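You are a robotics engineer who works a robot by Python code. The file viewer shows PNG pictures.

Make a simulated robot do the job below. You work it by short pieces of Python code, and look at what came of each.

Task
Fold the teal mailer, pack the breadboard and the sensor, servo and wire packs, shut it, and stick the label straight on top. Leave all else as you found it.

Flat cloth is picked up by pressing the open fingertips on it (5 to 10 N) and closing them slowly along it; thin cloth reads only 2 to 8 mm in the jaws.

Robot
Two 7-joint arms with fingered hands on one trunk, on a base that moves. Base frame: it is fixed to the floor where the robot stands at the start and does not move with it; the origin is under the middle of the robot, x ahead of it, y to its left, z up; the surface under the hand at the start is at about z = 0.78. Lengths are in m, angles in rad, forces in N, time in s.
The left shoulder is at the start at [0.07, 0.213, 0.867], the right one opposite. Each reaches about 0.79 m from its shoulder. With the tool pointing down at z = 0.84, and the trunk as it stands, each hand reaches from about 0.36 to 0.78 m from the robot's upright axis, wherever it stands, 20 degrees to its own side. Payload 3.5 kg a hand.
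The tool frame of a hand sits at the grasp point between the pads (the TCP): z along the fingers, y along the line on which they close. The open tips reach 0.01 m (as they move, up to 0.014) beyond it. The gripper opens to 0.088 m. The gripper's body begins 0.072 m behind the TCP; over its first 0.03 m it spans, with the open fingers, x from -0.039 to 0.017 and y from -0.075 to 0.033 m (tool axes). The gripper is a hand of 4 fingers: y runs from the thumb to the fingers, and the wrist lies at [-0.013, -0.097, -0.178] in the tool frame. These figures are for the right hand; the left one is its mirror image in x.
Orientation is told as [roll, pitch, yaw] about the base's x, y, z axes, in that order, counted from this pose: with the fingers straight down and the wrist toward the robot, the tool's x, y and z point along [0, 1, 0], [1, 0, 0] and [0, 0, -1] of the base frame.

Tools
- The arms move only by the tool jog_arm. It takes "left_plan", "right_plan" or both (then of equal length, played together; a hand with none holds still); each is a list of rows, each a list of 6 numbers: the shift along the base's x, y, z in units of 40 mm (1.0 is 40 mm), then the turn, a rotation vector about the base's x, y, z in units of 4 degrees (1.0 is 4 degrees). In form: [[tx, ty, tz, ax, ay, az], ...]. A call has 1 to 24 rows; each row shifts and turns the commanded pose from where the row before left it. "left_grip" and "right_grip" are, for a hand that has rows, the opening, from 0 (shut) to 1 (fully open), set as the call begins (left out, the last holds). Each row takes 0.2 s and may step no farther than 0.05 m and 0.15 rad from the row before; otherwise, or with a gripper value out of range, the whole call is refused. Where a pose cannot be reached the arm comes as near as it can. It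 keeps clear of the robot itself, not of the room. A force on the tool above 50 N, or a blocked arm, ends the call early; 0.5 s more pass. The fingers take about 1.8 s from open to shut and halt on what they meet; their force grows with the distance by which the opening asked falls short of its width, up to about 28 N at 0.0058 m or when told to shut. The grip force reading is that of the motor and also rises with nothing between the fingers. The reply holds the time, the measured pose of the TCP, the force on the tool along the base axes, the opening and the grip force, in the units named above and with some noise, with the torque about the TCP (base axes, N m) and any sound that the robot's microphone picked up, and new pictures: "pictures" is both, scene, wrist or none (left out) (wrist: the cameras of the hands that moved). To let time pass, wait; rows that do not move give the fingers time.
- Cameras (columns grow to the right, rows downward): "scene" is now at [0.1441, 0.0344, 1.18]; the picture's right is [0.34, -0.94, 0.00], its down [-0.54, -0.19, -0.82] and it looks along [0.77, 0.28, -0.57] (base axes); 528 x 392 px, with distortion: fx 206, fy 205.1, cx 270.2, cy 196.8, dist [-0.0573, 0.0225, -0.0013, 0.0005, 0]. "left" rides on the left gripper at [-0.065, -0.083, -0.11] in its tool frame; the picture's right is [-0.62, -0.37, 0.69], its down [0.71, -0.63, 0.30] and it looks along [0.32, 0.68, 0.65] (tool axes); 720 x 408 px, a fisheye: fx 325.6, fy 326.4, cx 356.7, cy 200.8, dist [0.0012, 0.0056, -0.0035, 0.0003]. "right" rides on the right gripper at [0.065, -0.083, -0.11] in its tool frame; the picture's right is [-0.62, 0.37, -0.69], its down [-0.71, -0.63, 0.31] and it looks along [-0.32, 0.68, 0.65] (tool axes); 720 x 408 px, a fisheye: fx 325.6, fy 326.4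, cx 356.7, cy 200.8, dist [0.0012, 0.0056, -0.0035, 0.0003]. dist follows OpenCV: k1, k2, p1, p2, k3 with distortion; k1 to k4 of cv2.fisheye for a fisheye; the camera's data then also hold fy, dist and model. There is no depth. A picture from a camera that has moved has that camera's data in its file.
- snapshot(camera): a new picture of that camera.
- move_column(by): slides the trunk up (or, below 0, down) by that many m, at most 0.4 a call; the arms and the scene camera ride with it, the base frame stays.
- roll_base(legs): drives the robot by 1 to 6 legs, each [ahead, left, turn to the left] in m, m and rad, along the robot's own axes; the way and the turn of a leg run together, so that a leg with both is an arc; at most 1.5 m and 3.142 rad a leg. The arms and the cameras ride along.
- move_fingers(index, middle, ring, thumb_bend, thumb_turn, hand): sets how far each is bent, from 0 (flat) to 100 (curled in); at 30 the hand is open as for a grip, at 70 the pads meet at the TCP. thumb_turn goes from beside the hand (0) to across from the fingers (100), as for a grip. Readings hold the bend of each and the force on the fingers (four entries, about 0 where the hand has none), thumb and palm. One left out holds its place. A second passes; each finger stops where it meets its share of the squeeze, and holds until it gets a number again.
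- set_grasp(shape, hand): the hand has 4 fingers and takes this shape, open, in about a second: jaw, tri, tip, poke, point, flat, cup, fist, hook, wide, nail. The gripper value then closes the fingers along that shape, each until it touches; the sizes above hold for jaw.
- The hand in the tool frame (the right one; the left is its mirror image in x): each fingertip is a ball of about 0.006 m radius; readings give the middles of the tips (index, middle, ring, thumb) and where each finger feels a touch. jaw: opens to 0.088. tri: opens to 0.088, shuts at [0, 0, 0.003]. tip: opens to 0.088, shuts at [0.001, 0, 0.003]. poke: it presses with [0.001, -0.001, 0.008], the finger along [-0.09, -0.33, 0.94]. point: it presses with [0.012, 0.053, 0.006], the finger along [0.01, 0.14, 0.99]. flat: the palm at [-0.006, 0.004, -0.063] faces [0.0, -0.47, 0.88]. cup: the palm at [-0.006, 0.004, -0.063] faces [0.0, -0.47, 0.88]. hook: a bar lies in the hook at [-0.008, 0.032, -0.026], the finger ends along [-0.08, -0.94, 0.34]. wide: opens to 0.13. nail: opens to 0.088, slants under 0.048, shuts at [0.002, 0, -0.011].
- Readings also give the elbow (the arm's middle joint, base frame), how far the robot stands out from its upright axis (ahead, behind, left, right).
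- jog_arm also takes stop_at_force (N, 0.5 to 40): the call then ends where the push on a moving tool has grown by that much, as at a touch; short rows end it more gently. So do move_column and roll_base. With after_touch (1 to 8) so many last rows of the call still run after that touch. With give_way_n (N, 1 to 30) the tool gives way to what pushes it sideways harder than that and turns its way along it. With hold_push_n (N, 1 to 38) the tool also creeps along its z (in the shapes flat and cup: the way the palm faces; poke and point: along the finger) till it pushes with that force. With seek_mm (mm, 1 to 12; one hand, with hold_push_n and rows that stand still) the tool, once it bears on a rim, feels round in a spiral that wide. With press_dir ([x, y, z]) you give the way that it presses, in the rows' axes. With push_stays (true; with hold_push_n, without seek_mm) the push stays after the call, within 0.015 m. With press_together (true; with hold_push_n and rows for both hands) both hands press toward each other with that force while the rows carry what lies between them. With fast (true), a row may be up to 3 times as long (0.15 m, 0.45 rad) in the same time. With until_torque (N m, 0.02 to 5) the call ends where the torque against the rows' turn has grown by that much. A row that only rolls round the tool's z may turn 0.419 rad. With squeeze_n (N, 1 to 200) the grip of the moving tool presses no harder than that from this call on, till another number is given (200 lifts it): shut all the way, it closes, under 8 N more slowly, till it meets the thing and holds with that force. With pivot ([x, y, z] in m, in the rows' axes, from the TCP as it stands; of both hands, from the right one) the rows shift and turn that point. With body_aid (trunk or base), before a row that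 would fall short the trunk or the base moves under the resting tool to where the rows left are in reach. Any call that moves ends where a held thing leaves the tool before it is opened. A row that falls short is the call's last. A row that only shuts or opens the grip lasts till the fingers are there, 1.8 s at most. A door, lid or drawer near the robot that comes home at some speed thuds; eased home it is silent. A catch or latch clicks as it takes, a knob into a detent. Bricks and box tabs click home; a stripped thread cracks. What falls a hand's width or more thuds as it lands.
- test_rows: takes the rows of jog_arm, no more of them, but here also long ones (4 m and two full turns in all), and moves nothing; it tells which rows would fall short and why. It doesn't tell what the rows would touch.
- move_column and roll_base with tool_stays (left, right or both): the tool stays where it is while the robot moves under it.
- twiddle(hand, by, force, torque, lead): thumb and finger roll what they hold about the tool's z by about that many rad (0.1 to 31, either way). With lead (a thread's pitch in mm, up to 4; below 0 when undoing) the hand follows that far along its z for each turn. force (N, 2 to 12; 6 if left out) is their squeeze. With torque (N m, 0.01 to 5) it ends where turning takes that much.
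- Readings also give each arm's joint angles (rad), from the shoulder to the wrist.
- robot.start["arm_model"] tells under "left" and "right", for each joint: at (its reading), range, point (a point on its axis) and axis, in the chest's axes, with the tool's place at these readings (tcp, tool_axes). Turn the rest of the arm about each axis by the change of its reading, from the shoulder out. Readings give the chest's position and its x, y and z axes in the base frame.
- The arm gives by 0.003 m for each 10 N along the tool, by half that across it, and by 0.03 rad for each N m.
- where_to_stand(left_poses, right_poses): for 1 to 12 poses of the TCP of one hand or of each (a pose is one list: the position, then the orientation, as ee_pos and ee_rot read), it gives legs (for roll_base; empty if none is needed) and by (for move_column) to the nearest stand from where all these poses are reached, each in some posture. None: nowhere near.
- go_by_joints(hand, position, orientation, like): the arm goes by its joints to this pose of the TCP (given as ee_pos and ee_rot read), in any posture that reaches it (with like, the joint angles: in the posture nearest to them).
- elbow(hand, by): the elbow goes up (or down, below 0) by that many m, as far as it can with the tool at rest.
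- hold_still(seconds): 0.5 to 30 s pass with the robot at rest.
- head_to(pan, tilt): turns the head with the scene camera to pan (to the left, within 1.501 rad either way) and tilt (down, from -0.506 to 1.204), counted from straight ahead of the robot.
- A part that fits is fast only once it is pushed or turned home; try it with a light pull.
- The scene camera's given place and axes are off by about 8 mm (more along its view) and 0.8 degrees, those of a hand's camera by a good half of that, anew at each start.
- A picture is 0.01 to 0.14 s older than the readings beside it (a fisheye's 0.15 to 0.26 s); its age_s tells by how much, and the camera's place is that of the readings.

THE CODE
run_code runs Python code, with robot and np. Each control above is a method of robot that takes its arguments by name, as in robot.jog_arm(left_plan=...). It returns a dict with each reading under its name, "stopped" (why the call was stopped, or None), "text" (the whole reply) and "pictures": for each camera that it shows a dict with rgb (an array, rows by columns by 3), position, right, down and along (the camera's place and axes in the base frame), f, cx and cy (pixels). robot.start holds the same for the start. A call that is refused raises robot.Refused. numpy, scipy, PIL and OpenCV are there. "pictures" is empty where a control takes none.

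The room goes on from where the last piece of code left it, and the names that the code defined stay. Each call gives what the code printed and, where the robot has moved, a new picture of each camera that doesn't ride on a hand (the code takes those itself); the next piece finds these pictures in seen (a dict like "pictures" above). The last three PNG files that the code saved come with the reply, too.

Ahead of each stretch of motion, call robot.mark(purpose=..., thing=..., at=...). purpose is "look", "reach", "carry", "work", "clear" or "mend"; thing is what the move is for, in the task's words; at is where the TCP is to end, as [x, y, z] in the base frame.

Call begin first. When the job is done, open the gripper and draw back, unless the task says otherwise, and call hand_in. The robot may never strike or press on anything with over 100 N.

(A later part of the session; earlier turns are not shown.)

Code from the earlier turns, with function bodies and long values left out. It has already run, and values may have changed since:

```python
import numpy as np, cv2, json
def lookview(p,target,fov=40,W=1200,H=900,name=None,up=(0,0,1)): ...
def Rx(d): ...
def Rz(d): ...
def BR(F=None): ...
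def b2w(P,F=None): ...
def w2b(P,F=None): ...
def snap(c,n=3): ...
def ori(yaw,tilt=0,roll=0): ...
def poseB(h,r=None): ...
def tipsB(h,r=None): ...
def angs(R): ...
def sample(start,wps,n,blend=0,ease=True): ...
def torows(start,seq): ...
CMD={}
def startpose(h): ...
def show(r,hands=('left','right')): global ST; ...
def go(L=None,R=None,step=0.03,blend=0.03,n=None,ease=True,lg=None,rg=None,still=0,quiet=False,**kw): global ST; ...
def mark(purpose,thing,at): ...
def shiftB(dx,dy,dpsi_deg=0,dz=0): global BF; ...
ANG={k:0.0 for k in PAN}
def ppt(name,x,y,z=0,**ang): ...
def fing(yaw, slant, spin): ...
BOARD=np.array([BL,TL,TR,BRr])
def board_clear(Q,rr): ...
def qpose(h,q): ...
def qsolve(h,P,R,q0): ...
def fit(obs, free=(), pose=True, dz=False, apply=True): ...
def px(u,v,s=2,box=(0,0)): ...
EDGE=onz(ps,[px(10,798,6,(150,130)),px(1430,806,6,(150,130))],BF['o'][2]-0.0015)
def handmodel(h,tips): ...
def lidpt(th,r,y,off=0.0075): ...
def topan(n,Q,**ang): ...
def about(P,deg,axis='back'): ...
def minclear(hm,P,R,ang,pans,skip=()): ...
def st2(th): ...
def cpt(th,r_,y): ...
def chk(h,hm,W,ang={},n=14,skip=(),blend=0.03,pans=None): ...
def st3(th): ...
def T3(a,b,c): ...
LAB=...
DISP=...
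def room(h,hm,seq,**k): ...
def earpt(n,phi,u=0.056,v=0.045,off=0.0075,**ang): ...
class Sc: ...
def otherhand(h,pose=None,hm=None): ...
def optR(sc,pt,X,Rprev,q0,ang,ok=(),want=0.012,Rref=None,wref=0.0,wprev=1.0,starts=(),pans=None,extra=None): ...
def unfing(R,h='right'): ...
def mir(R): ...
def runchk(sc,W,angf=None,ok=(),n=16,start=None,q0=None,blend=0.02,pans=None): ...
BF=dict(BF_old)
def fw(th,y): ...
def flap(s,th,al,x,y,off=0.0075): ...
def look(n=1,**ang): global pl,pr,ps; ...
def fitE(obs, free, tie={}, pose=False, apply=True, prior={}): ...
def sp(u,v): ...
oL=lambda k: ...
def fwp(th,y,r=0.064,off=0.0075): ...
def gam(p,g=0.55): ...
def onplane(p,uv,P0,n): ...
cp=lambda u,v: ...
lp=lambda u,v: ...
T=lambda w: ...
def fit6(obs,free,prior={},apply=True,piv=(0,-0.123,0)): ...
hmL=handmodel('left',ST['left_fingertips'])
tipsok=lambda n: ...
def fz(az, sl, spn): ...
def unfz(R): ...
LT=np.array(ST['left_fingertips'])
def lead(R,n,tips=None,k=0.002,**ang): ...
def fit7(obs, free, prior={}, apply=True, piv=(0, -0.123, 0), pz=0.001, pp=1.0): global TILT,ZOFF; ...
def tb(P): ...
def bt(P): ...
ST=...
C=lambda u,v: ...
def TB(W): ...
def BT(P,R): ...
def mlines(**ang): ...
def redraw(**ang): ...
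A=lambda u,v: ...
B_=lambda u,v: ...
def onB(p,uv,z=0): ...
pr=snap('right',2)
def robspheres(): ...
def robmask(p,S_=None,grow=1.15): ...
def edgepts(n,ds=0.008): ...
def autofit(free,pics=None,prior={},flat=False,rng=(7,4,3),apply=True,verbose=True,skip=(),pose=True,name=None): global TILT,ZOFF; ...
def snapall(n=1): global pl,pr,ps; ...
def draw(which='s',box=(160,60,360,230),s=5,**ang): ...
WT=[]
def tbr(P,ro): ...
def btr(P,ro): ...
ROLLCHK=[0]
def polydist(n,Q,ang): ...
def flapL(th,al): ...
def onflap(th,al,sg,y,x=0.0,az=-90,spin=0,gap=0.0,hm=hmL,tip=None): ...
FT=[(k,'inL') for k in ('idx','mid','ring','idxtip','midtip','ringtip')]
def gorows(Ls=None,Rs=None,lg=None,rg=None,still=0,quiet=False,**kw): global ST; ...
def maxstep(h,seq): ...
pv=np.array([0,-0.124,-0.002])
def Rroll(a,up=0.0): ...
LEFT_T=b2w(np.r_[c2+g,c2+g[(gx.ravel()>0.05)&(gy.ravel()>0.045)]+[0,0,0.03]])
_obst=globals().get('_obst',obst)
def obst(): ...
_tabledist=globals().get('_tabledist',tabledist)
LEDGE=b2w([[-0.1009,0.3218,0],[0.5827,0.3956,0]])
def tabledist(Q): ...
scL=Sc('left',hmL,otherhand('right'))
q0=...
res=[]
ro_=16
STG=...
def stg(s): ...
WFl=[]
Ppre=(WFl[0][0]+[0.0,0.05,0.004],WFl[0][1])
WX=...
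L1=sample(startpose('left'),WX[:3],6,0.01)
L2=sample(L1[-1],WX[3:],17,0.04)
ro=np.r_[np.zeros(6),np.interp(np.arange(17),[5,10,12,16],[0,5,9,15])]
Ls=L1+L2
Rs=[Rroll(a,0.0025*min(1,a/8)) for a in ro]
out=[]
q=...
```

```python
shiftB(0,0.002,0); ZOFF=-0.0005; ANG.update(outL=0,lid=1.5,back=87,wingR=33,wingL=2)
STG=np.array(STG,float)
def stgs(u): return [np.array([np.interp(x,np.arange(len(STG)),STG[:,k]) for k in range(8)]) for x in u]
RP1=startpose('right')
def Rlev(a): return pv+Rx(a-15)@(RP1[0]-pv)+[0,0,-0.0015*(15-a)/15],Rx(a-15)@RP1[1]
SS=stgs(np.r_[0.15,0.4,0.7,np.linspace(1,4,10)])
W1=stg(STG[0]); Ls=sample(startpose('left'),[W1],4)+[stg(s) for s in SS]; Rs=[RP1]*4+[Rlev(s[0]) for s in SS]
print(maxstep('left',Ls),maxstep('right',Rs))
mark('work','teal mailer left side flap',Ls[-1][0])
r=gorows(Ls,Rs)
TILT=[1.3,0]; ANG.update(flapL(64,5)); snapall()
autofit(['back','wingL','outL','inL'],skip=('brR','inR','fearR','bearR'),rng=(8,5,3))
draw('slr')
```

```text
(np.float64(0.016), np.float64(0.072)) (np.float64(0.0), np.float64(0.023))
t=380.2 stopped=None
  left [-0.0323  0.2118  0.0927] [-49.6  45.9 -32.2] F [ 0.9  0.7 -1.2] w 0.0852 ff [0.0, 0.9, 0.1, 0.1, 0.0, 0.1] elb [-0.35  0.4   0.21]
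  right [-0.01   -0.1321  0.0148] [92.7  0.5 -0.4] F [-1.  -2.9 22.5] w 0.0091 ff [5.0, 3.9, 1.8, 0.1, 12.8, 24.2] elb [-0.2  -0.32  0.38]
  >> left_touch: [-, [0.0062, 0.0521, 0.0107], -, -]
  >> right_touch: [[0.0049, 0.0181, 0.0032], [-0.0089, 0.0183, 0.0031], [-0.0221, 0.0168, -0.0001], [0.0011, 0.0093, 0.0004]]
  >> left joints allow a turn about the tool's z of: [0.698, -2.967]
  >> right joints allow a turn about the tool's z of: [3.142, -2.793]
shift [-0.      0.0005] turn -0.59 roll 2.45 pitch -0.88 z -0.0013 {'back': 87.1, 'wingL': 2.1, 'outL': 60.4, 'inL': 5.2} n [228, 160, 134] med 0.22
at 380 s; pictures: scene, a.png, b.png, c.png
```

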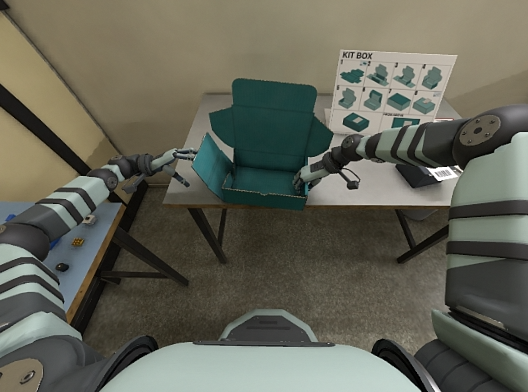

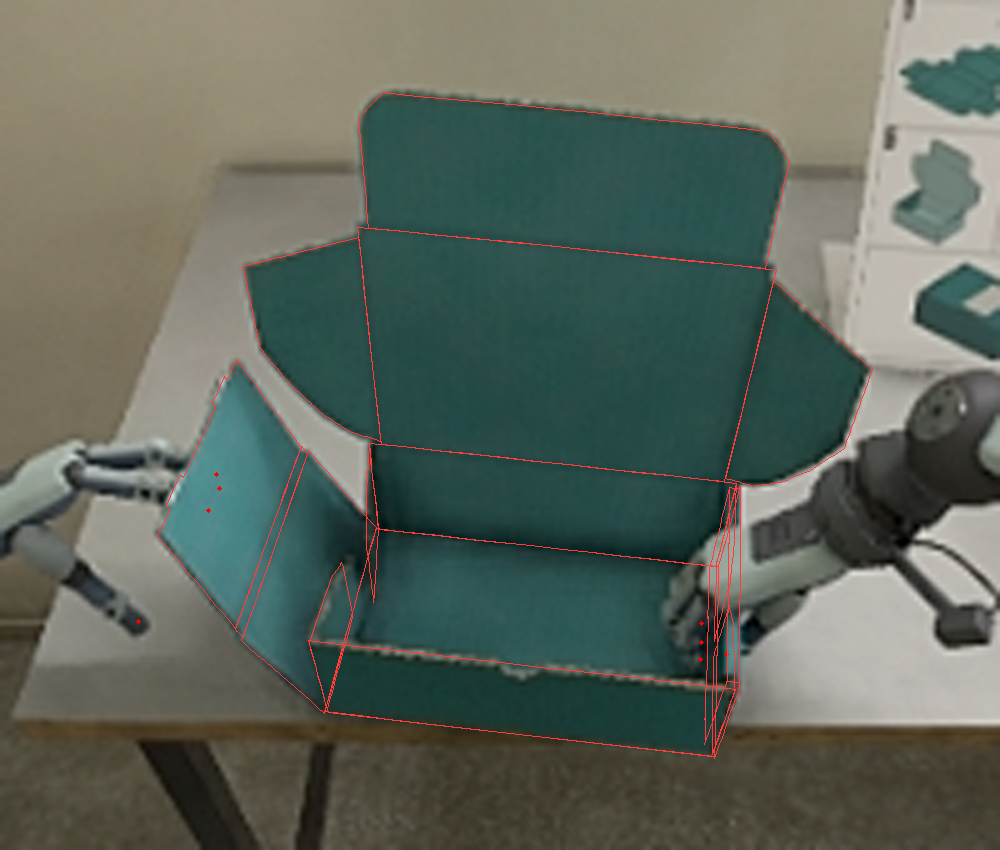

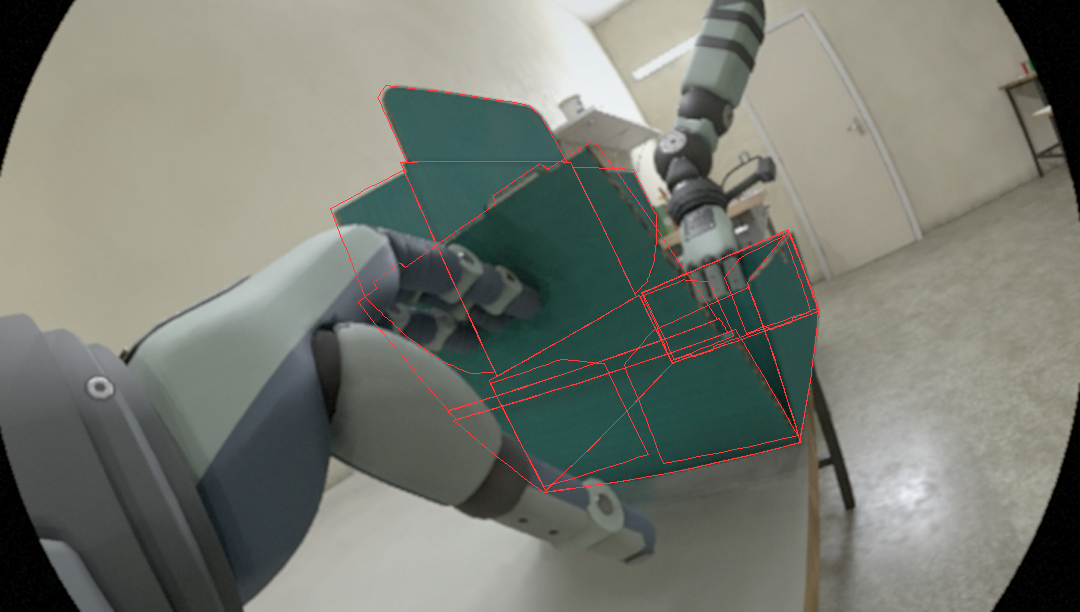

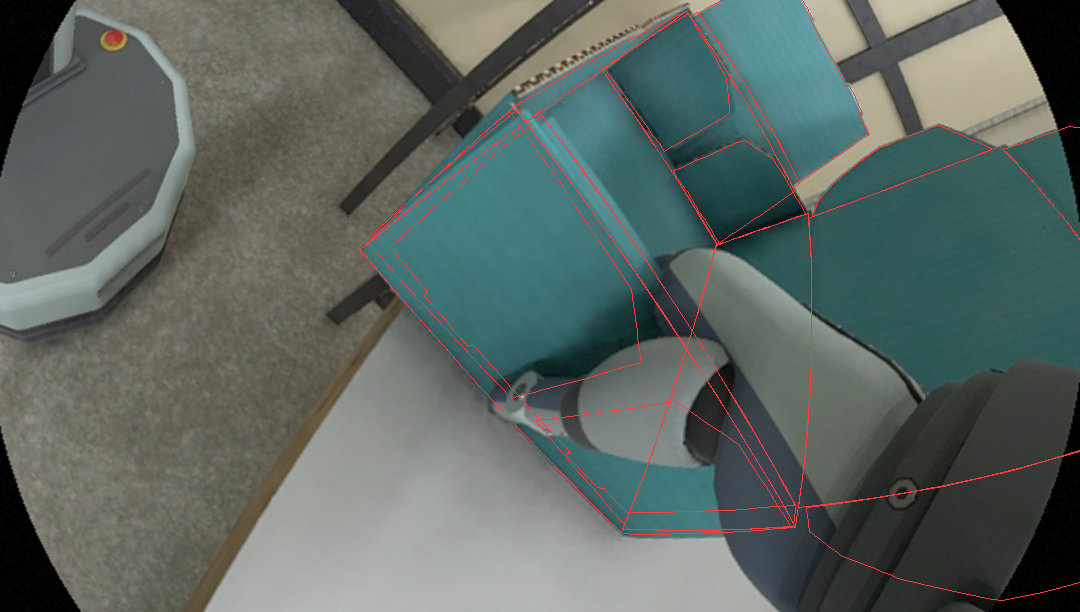

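```python
ZOFF=-0.001
RP2=startpose('right'); Rend=(pv+Rx(-2)@(RP2[0]-pv),Rx(-2)@RP2[1])
SS=stgs(np.linspace(4.35,8,12)); Ls=[stg(s) for s in SS]; Rs=sample(RP2,[Rend],4)+[Rend]*8
print(maxstep('left',Ls))
mark('work','teal mailer left side wall',Ls[-1][0])
r=gorows(Ls,Rs)
TILT=[0.5,0]; ANG.update(flapL(90,62)); snapall()
autofit(['back','wingL','outL','inL'],skip=('brR','inR','fearR','bearR'),rng=(8,5,3))
print(topan('inL',bt(tipsB('left'))))
draw('slr')
```

```text
(np.float64(0.013), np.float64(0.075))
t=383.1 stopped=None
  left [-0.0051  0.1156  0.0979] [-89.7  29.3  -0.2] F [-0.1  1.6  1.1] w 0.0865 ff [0.1, 1.8, 0.0, 0.1, 0.0, 0.0] elb [-0.27  0.33  0.29]
  right [-0.0088 -0.1327  0.016 ] [92.9 -1.8 -0.5] F [ 1.1 -0.7 21.3] w 0.009 ff [4.9, 3.8, 1.9, 0.0, 12.7, 23.0] elb [-0.2  -0.32  0.39]
  >> left_touch: [-, [0.0077, 0.0545, 0.0089], -, -]
  >> right_touch: [[0.0048, 0.018, 0.0031], [-0.0086, 0.0173, 0.0027], [-0.0221, 0.0175, -0.0004], [0.0006, 0.0089, 0.0011]]
  >> left joints allow a turn about the tool's z of: [0.873, -3.316]
  >> right joints allow a turn about the tool's z of: [3.142, -2.793]
shift [0.0016 0.001 ] turn 0.17 roll -0.01 pitch -1.49 z -0.0040 {'back': 86.2, 'wingL': 2.2, 'outL': 89.3, 'inL': 27.0} n [241, 138, 117] med 0.39
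[[-0.0081  0.2727 -0.0066]
 [ 0.0068  0.2754 -0.0044]
 [ 0.0209  0.2732 -0.0073]
 [-0.0045  0.1731 -0.0133]]
at 383 s; pictures: scene, a.png, b.png, c.png
```

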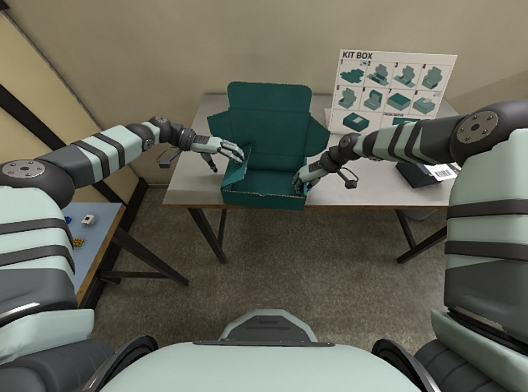

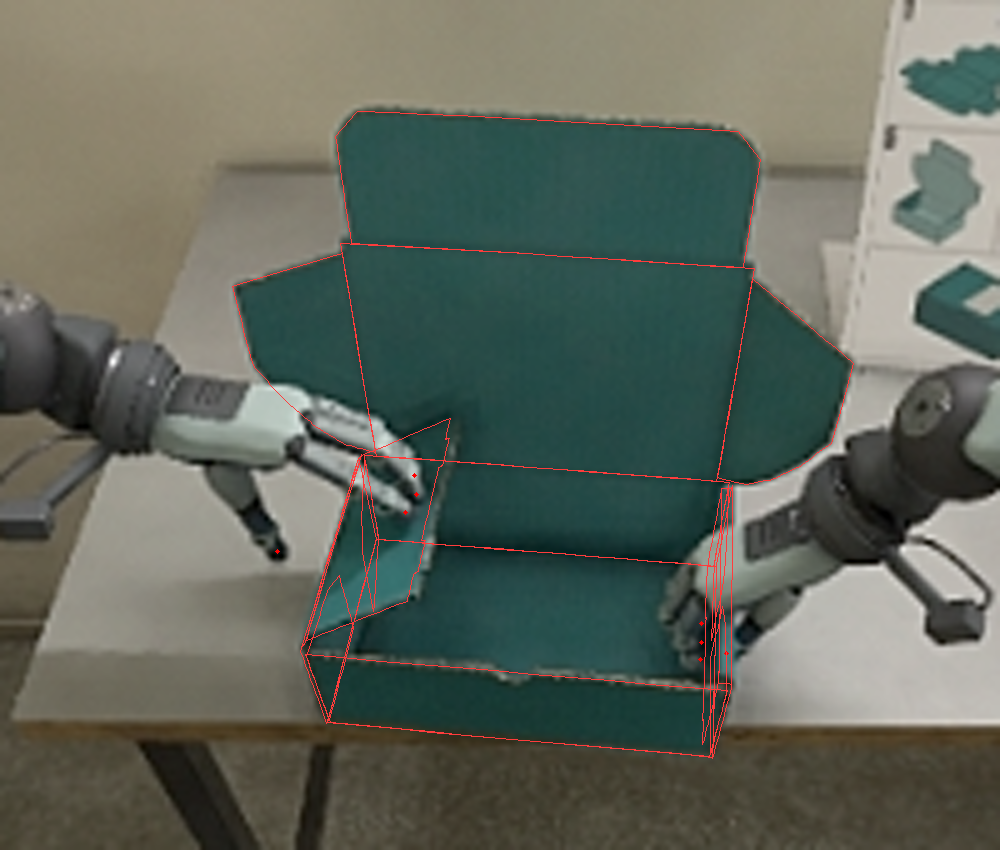

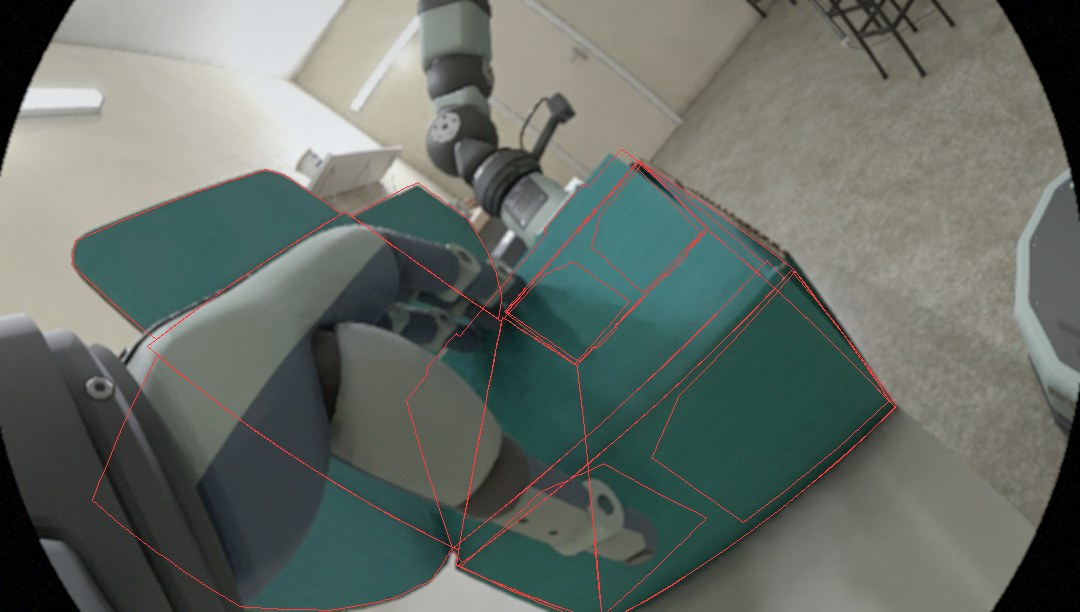

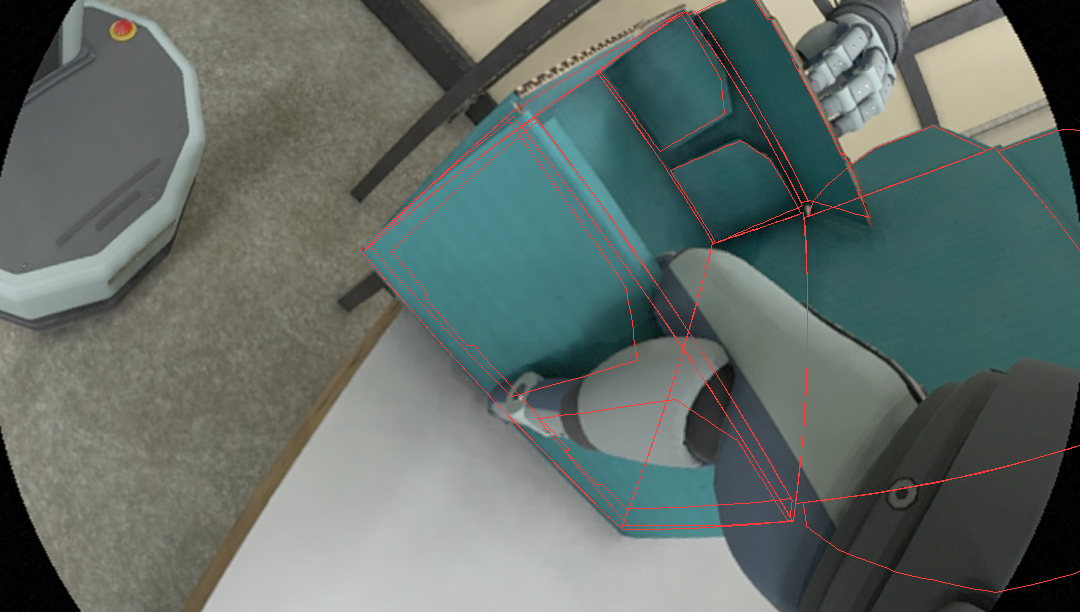

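```python
ZOFF=-0.0015; TILT=[0,-0.3]
STG[8:,4]=[0.267,0.265,0.265,0.265,0.265]
SS=stgs(np.linspace(8.35,11.6,11)); Ls=[stg(s) for s in SS]
r=gorows(Ls,stop_at_force=8)
ANG.update(flapL(*SS[-1][1:3])); snapall()
print(SS[-1],topan('inL',bt(tipsB('left'))))
draw('slr')
```

```text
t=385.8 stopped=None
  left [-0.003   0.1184  0.0502] [-89.8   6.6   0.1] F [-1.  -0.6  2. ] w 0.0852 ff [0.0, 1.9, 0.0, 0.1, 0.0, 0.1] elb [-0.25  0.29  0.34]
  >> left_touch: [-, [0.0087, 0.047, 0.0073], -, -]
  >> right_touch: [[0.0045, 0.0176, 0.0033], [-0.0093, 0.0184, 0.0032], [-0.0211, 0.017, -0.0005], [0.0011, 0.0091, 0.0008]]
  >> left joints allow a turn about the tool's z of: [0.873, -3.142]
[  0.     90.    131.6    83.8     0.265 -90.      0.004   0.   ] [[-0.007   0.2616 -0.0112]
 [ 0.0063  0.2631 -0.0109]
 [ 0.0213  0.2616 -0.0136]
 [-0.003   0.195   0.0616]]
at 386 s; pictures: scene, a.png, b.png, c.png
```

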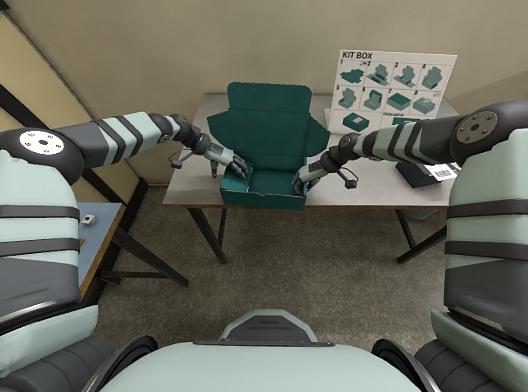

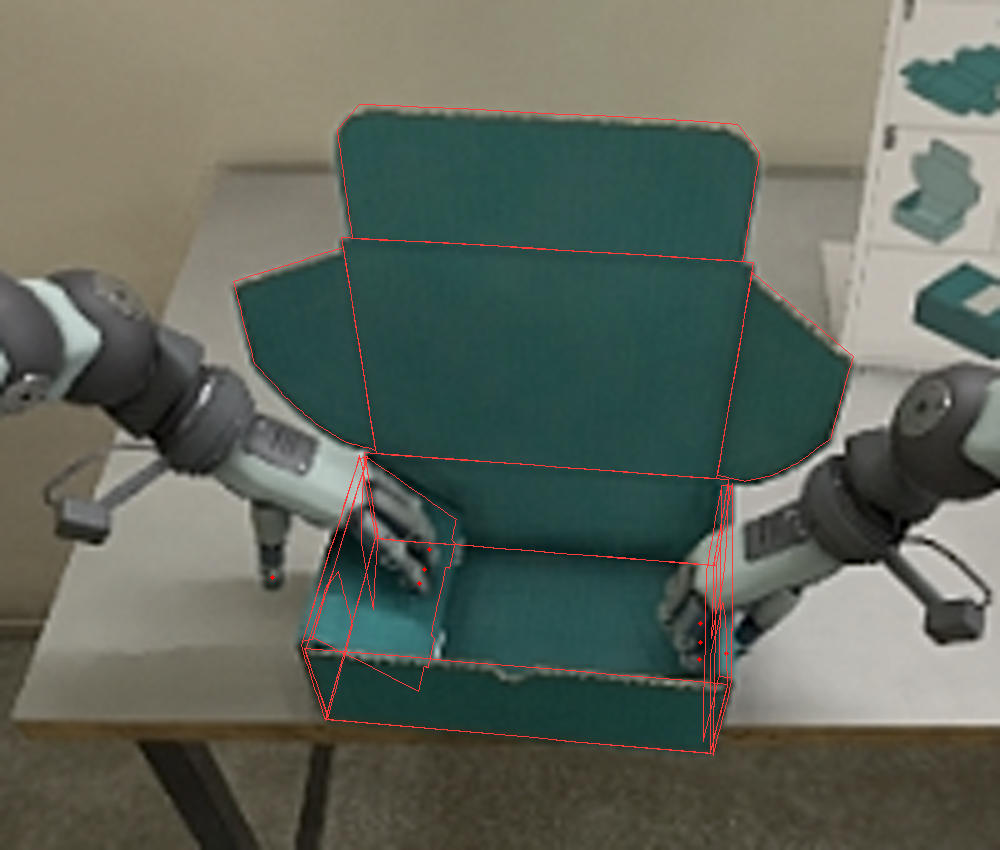

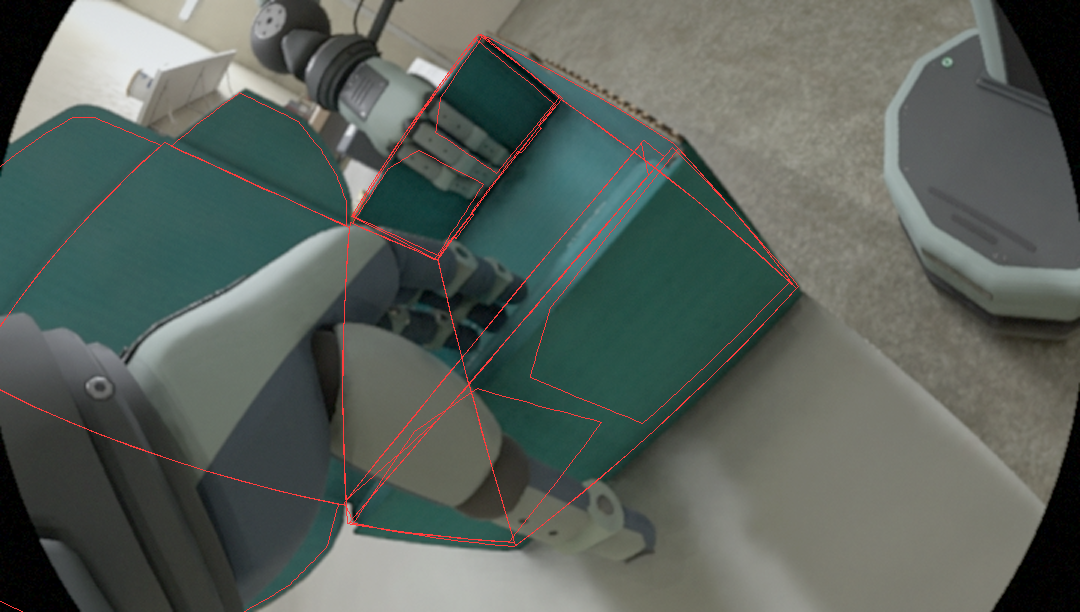

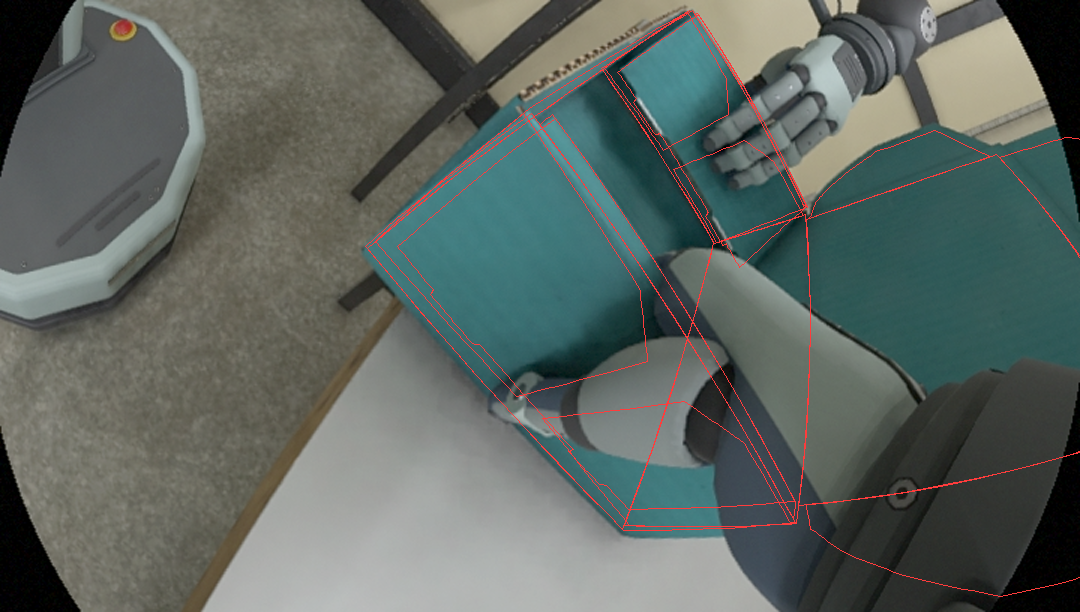

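```python
W=[(np.array([-0.003,0.128,0.035]),ori(-90,1,0))]
mark('work','teal mailer left wall tabs',[-0.003,0.128,0.016])
r=go(L=W,n=6,lg=0.0,squeeze_n=10,still=8)
print(r['left_bend'],r['left_finger_force'],tipsB('left'))
ANG.update(outL=90,brL=80,inL=100,fearL=90,bearL=90); snapall()
v2=lookview(gam(pr,0.4),b2w([0.0,0.116,0.03]),fov=36,W=1100,H=750,name='b.png'); draw('s')
```

```text
t=389.2 stopped=None
  left [-0.0012  0.1264  0.0364] [-89.7   1.2   0.1] F [-0.4 -1.4  1.9] w 0.0437 ff [1.8, 0.1, 0.4, 0.0, 0.8, 0.0] elb [-0.25  0.28  0.34]
  >> left_touch: [[-0.0042, 0.0437, 0.0061], -, [0.0231, 0.0427, 0.0037], [0.0001, 0.0015, 0.0019]]
  >> right_touch: [[0.0054, 0.0184, 0.0029], [-0.009, 0.0174, 0.0029], [-0.0211, 0.0164, 0.0001], [0.0018, 0.0078, 0.0009]]
  >> left joints allow a turn about the tool's z of: [0.873, -3.142]
[31.0, 30.0, 34.0, 77.0, 100.0] 5.6 [[-0.0058  0.0781  0.0342]
 [ 0.0077  0.0762  0.0337]
 [ 0.0222  0.0803  0.0378]
 [-0.0016  0.1313  0.0345]]
at 390 s; pictures: scene, b.png, a.png
```

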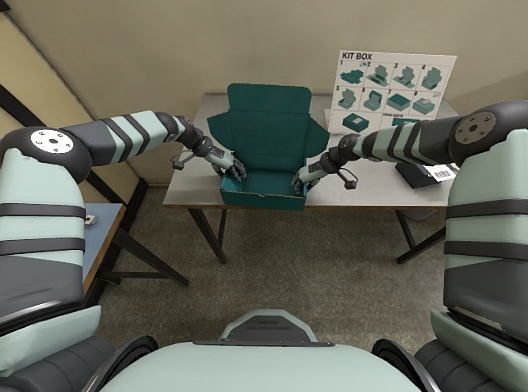

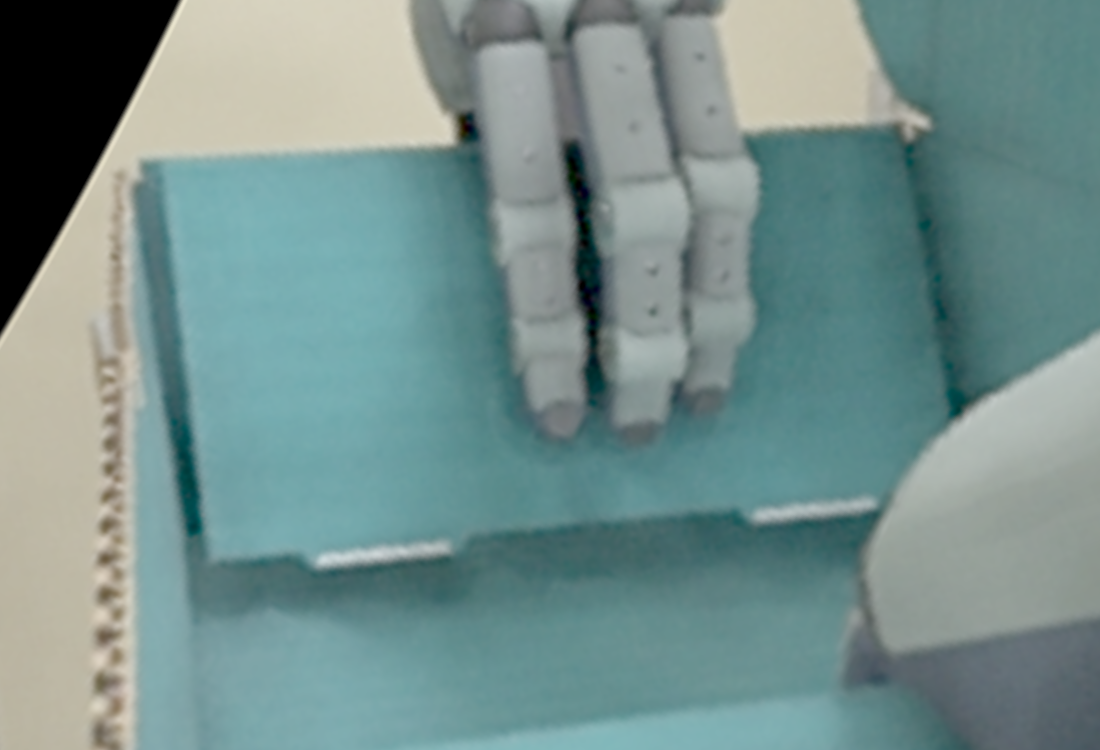

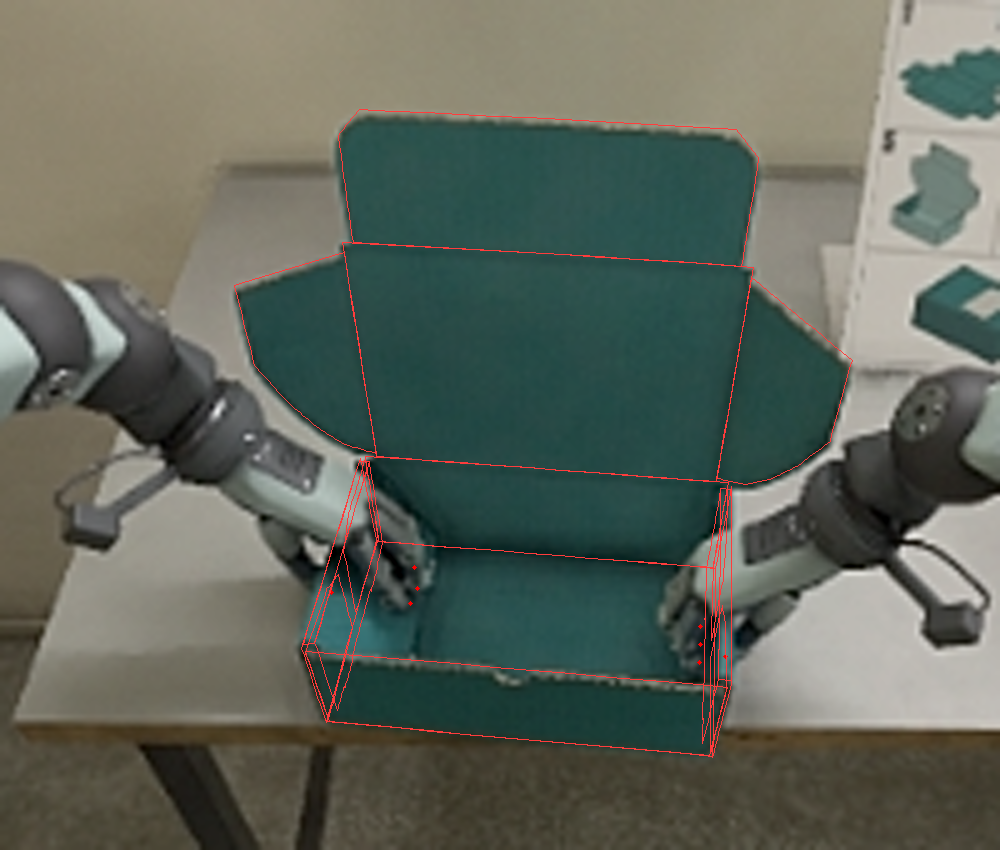

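```python
r=go(L=[(np.array([-0.003,0.129,0.029]),ori(-90,1,0))],n=8,lg=0.0,squeeze_n=14,still=6)
print(r['left_bend'],r['left_finger_force'],tipsB('left'))
pr=snap('right',2)
v2=lookview(gam(pr,0.4),b2w([0.0,0.116,0.03]),fov=36,W=1100,H=750,name='b.png')
```

```text
t=392.9 stopped=None
  left [-0.0005  0.13    0.0325] [-89.6   1.1   0.2] F [-0.   5.9  4.5] w 0.0339 ff [1.6, 0.3, 0.5, 0.0, 8.3, 0.1] elb [-0.25  0.28  0.34]
  >> left_touch: [[-0.0047, 0.0337, 0.0064], -, [0.0223, 0.0338, 0.0023], [-0.0014, 0.0053, 0.0013]]
  >> right_touch: [[0.0052, 0.0181, 0.003], [-0.009, 0.0172, 0.0026], [-0.0222, 0.0174, 0.0001], [0.0008, 0.0081, 0.0012]]
  >> left joints allow a turn about the tool's z of: [0.873, -3.142]
[39.0, 39.0, 41.0, 78.0, 100.0] 13.8 [[-0.0061  0.0912  0.0284]
 [ 0.0088  0.0904  0.0293]
 [ 0.0228  0.0928  0.034 ]
 [-0.0007  0.1279  0.0313]]
at 393 s; pictures: scene, b.png
```

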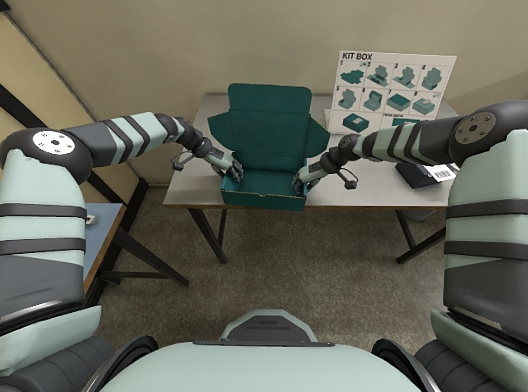

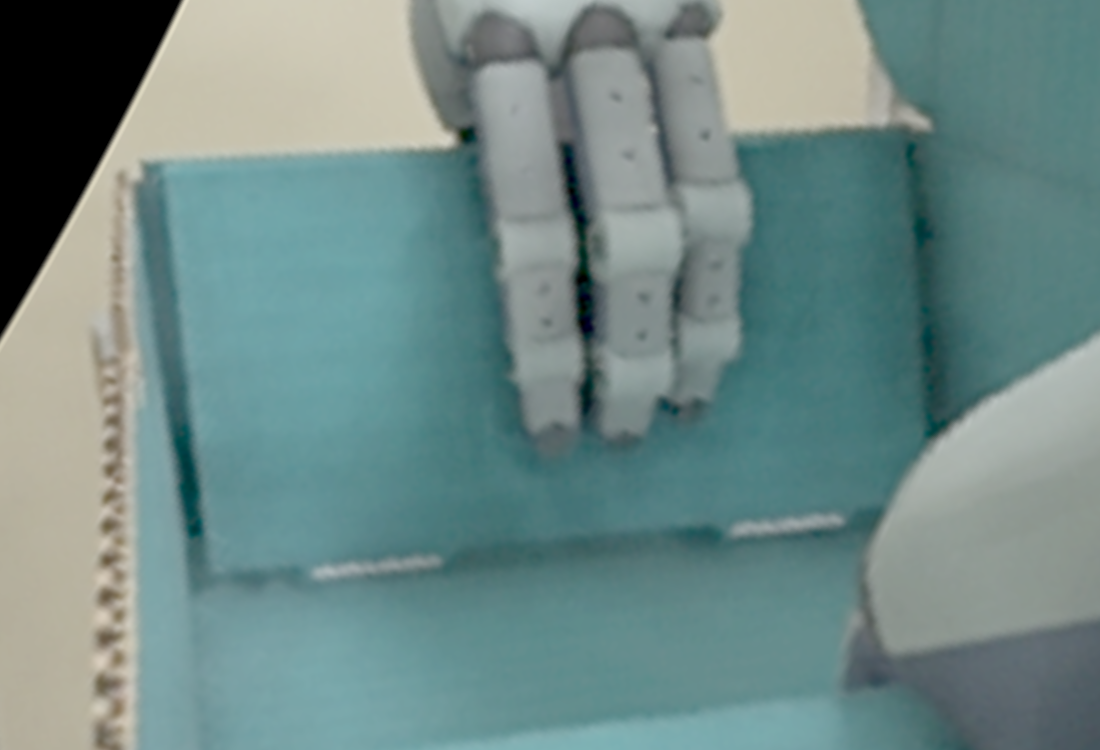

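```python
r=go(L=[(np.array([-0.003,0.132,0.029]),ori(-90,1,0))],n=3,lg=0.0,squeeze_n=200,still=9)
print(r['left_bend'],r['left_finger_force'],tipsB('left'))
pr=snap('right',2)
v2=lookview(gam(pr,0.4),b2w([0.0,0.116,0.03]),fov=36,W=1100,H=750,name='b.png')
```

```text
t=396.1 stopped=None
  left [-0.0006  0.1344  0.03  ] [-89.4   0.9   0. ] F [1.1 7.  0.8] w 0.0131 ff [9.2, 2.0, 0.9, 0.0, 19.3, 0.0] elb [-0.25  0.28  0.34]
  >> left_touch: [[-0.0045, 0.0217, 0.0033], [0.0084, 0.0216, 0.0026], [0.0221, 0.0218, -0.0004], [-0.0008, 0.0135, 0.0001]]
  >> right_touch: [[0.0043, 0.017, 0.0025], [-0.0078, 0.0175, 0.0028], [-0.0221, 0.0155, -0.0001], [0.001, 0.008, 0.001]]
  >> left joints allow a turn about the tool's z of: [0.873, -3.142]
[53.0, 52.0, 51.0, 70.0, 100.0] 28.2 [[-0.005   0.1089  0.0271]
 [ 0.0086  0.1081  0.0278]
 [ 0.0223  0.1073  0.031 ]
 [-0.0015  0.1261  0.0298]]
at 396 s; pictures: scene, b.png
```

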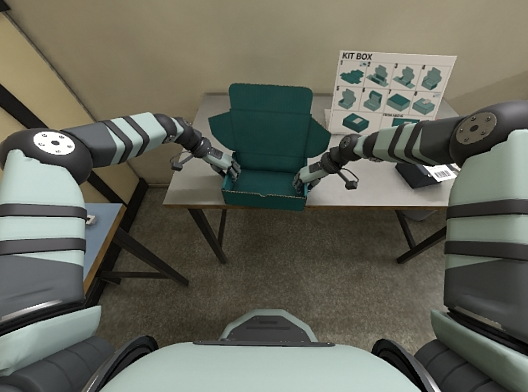

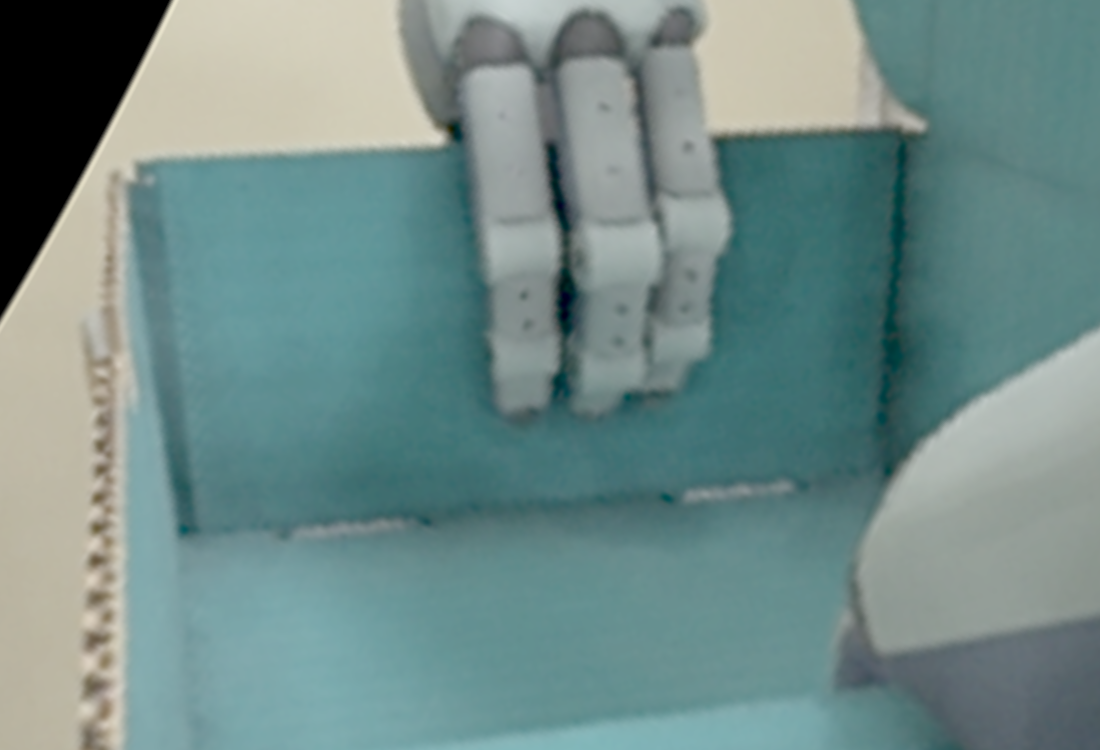

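```python
r=robot.jog_arm(left_plan=[[0.]*6]*7,left_grip=0.0,squeeze_n=2,hold_push_n=5,press_dir=[0,0,-1]); CMD.pop('left',None); show(r,['left'])
r=robot.jog_arm(left_plan=[[0.]*6]*12,hold_push_n=28,press_dir=[0,0,-1]); show(r)
print(r['left_bend'],tipsB('left'))
pr=snap('right',2)
v2=lookview(gam(pr,0.4),b2w([0.0,0.116,0.03]),fov=36,W=1100,H=750,name='b.png')
```

```text
t=397.5 stopped=stopped in row 5 (left hand): the held thing left the tool; the commanded pose is now the measured one
  left [-0.0002  0.1313  0.0281] [-89.7   1.    0. ] F [ 0.   1.7 -0.5] w 0.0176 ff [0.0, 0.1, 0.1, 0.1, 0.8, 0.0] elb [-0.25  0.29  0.34]
  >> left_touch: [-, -, -, [-0.0003, 0.0103, 0.0008]]
  >> right_touch: [[0.0053, 0.0186, 0.0036], [-0.008, 0.0174, 0.0034], [-0.0219, 0.0156, 0.0006], [0.0011, 0.0082, 0.0006]]
  >> left joints allow a turn about the tool's z of: [0.873, -3.142]
  >> heard: click, click
  >> stopped in row 5 (left hand): the held thing left the tool; the commanded pose is now the measured one
t=400.4 stopped=None
  left [0.0027 0.129  0.0138] [-89.9   2.    0.9] F [-2.1  1.6 26.8] w 0.0183 ff [0.3, 0.1, 0.1, 0.1, 1.9, 25.8] elb [-0.24  0.28  0.33]
  right [-0.0116 -0.1369  0.0165] [92.8 -1.6 -0.3] F [-0.8 -1.2  3.1] w 0.0085 ff [5.3, 3.5, 1.4, 0.0, 11.1, 9.1] elb [-0.2  -0.32  0.39]
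  >> left_touch: [[-0.0099, 0.0189, -0.0609], -, -, [-0.0011, 0.0065, 0.0028]]
  >> right_touch: [[0.0053, 0.017, 0.0028], [-0.0077, 0.017, 0.0037], [-0.0221, 0.0158, 0.0007], [0.0009, 0.0086, 0.0008]]
  >> left joints allow a turn about the tool's z of: [0.698, -3.142]
[47.0, 45.0, 51.0, 33.0, 100.0] [[-0.0024  0.0983  0.0111]
 [ 0.0125  0.0954  0.0122]
 [ 0.0253  0.1018  0.0157]
 [ 0.003   0.1268  0.0117]]
at 400 s; pictures: scene, b.png
```

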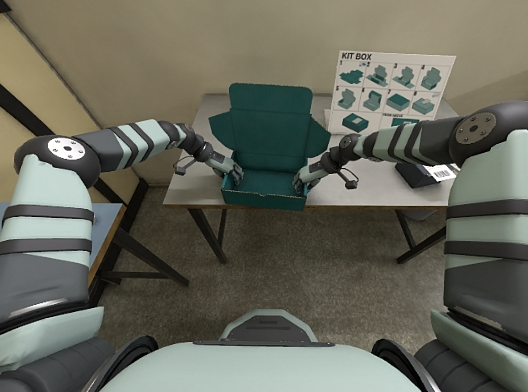

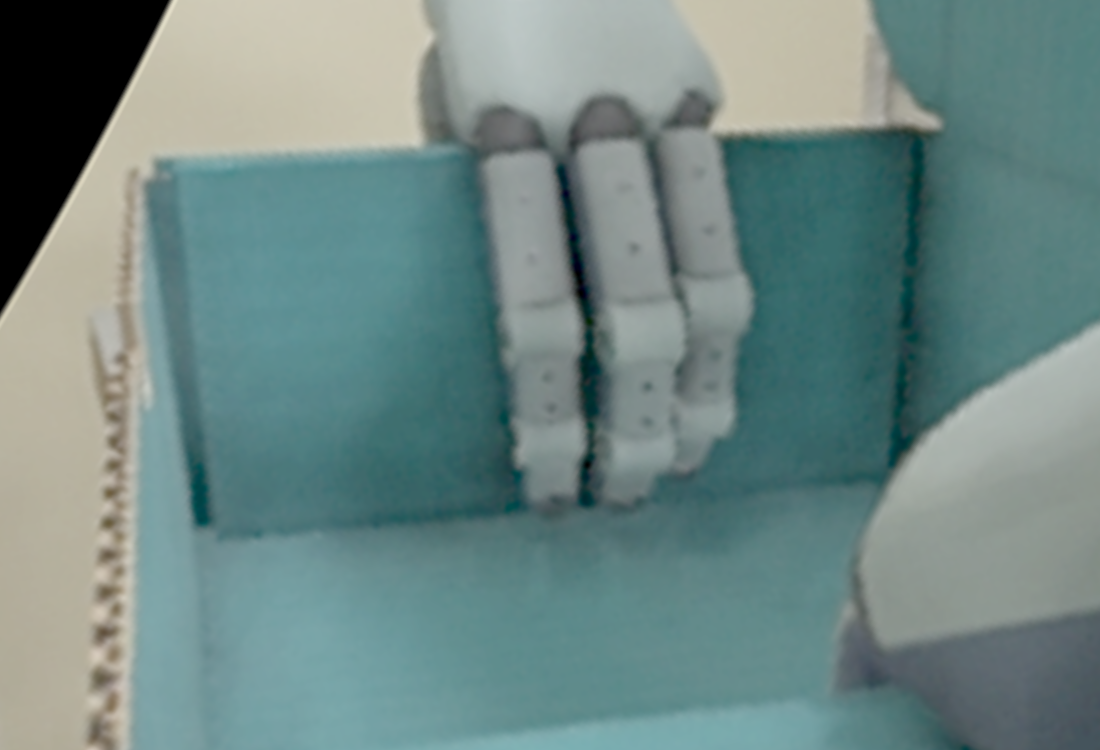

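```python
ANG.update(outL=90,brL=90,inL=90); TILT=[0,0]; ZOFF=-0.0015; snapall(2)
autofit(['front','back','lid','wingL','wingR'],skip=('brR','inR','fearR','bearR','brL','inL','fearL','bearL'),prior={'lid':(1,1)})
rx,ry,rh=ST['robot x, y, heading']
def w2r(P):
    x,y,h=ST['robot x, y, heading']; return (np.asarray(P,float)-[x,y,0.781])@Rz(np.degrees(h))
def r2w(P):
    x,y,h=ST['robot x, y, heading']; return np.asarray(P,float)@Rz(np.degrees(h)).T+[x,y,0.781]
E=w2r(EDGE); epsi=np.degrees(np.arctan2(*(EDGE[0]-EDGE[1])[1::-1]))-90
print('box',w2r(BF['o']),'psi',np.degrees(BF['psi']),'edge psi',epsi,'edge',E,'disp',w2r(DISP),'lab',w2r(LAB),'board',w2r(BOARD))
print(poseB('left')[0],poseB('right')[0],angs(poseB('left')[1]),angs(poseB('right')[1]))
for lat in (-0.24,-0.12):
    BT_=dict(o=r2w([0.612,lat,0])*[1,1,0]+[0,0,BF['o'][2]],psi=np.radians(epsi))
    W={h:(w2b(b2w(poseB(h)[0],BT_)),BR().T@BR(BT_)@poseB(h)[1]) for h in ('left','right')}
    for h in W:
        sc=Sc(h,handmodel(h,ST[h+'_fingertips'])); q=np.array(ST[h+'_joint angles'])
        for P,R in sample(startpose(h),[W[h]],6): q,e,mg,D=sc.ev(P,R,q,{},pans=['base'])
        print(lat,h,round(e,4),mg.round(2),round(D['room'].min(),3))
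```

```text
shift [ 0.0005 -0.0021] turn -0.94 roll 0.23 pitch -0.62 z -0.0030 {'front': 88.2, 'back': 87.7, 'lid': 0.9, 'wingL': 3.0, 'wingR': 30.9} n [192, 71, 126] med 0.27
box [0.5634 0.0084 0.0016] psi 6.44026496642368 edge psi 13.018669995901988 edge [[ 0.4922  0.3138  0.0001]
 [ 0.4943 -0.3259  0.0001]] disp [[ 0.6689 -0.4672  0.0723]
 [ 0.7003 -0.5805  0.0694]
 [ 0.597  -0.6086  0.0696]
 [ 0.5655 -0.4935  0.0703]] lab [[ 0.6511 -0.4932  0.0701]
 [ 0.6717 -0.568   0.0691]
 [ 0.5588 -0.5972  0.069 ]
 [ 0.5392 -0.5221  0.0684]] board [[ 0.8588 -0.2443  0.0021]
 [ 1.0111 -0.2577  0.2605]
 [ 0.9681 -0.6696  0.2654]
 [ 0.8332 -0.6632 -0.0048]]
[0.     0.1311 0.0138] [-0.0099 -0.135   0.0165] [-89.    2.    0.9] [93.8 -1.6 -0.3]
-0.24 left 0.0029 [1.46 0.1  1.92 0.19 1.46 0.93 1.65] 0.227
-0.24 right 0.0195 [1.52 0.85 1.96 0.03 1.46 0.31 0.94] 0.044
-0.12 left 0.0 [1.26 0.51 1.73 0.77 1.21 1.11 1.26] 0.281
-0.12 right 0.0001 [1.25 0.82 2.17 0.63 1.05 0.73 1.44] 0.128
at 400 s; pictures: none, as the robot has not moved
```

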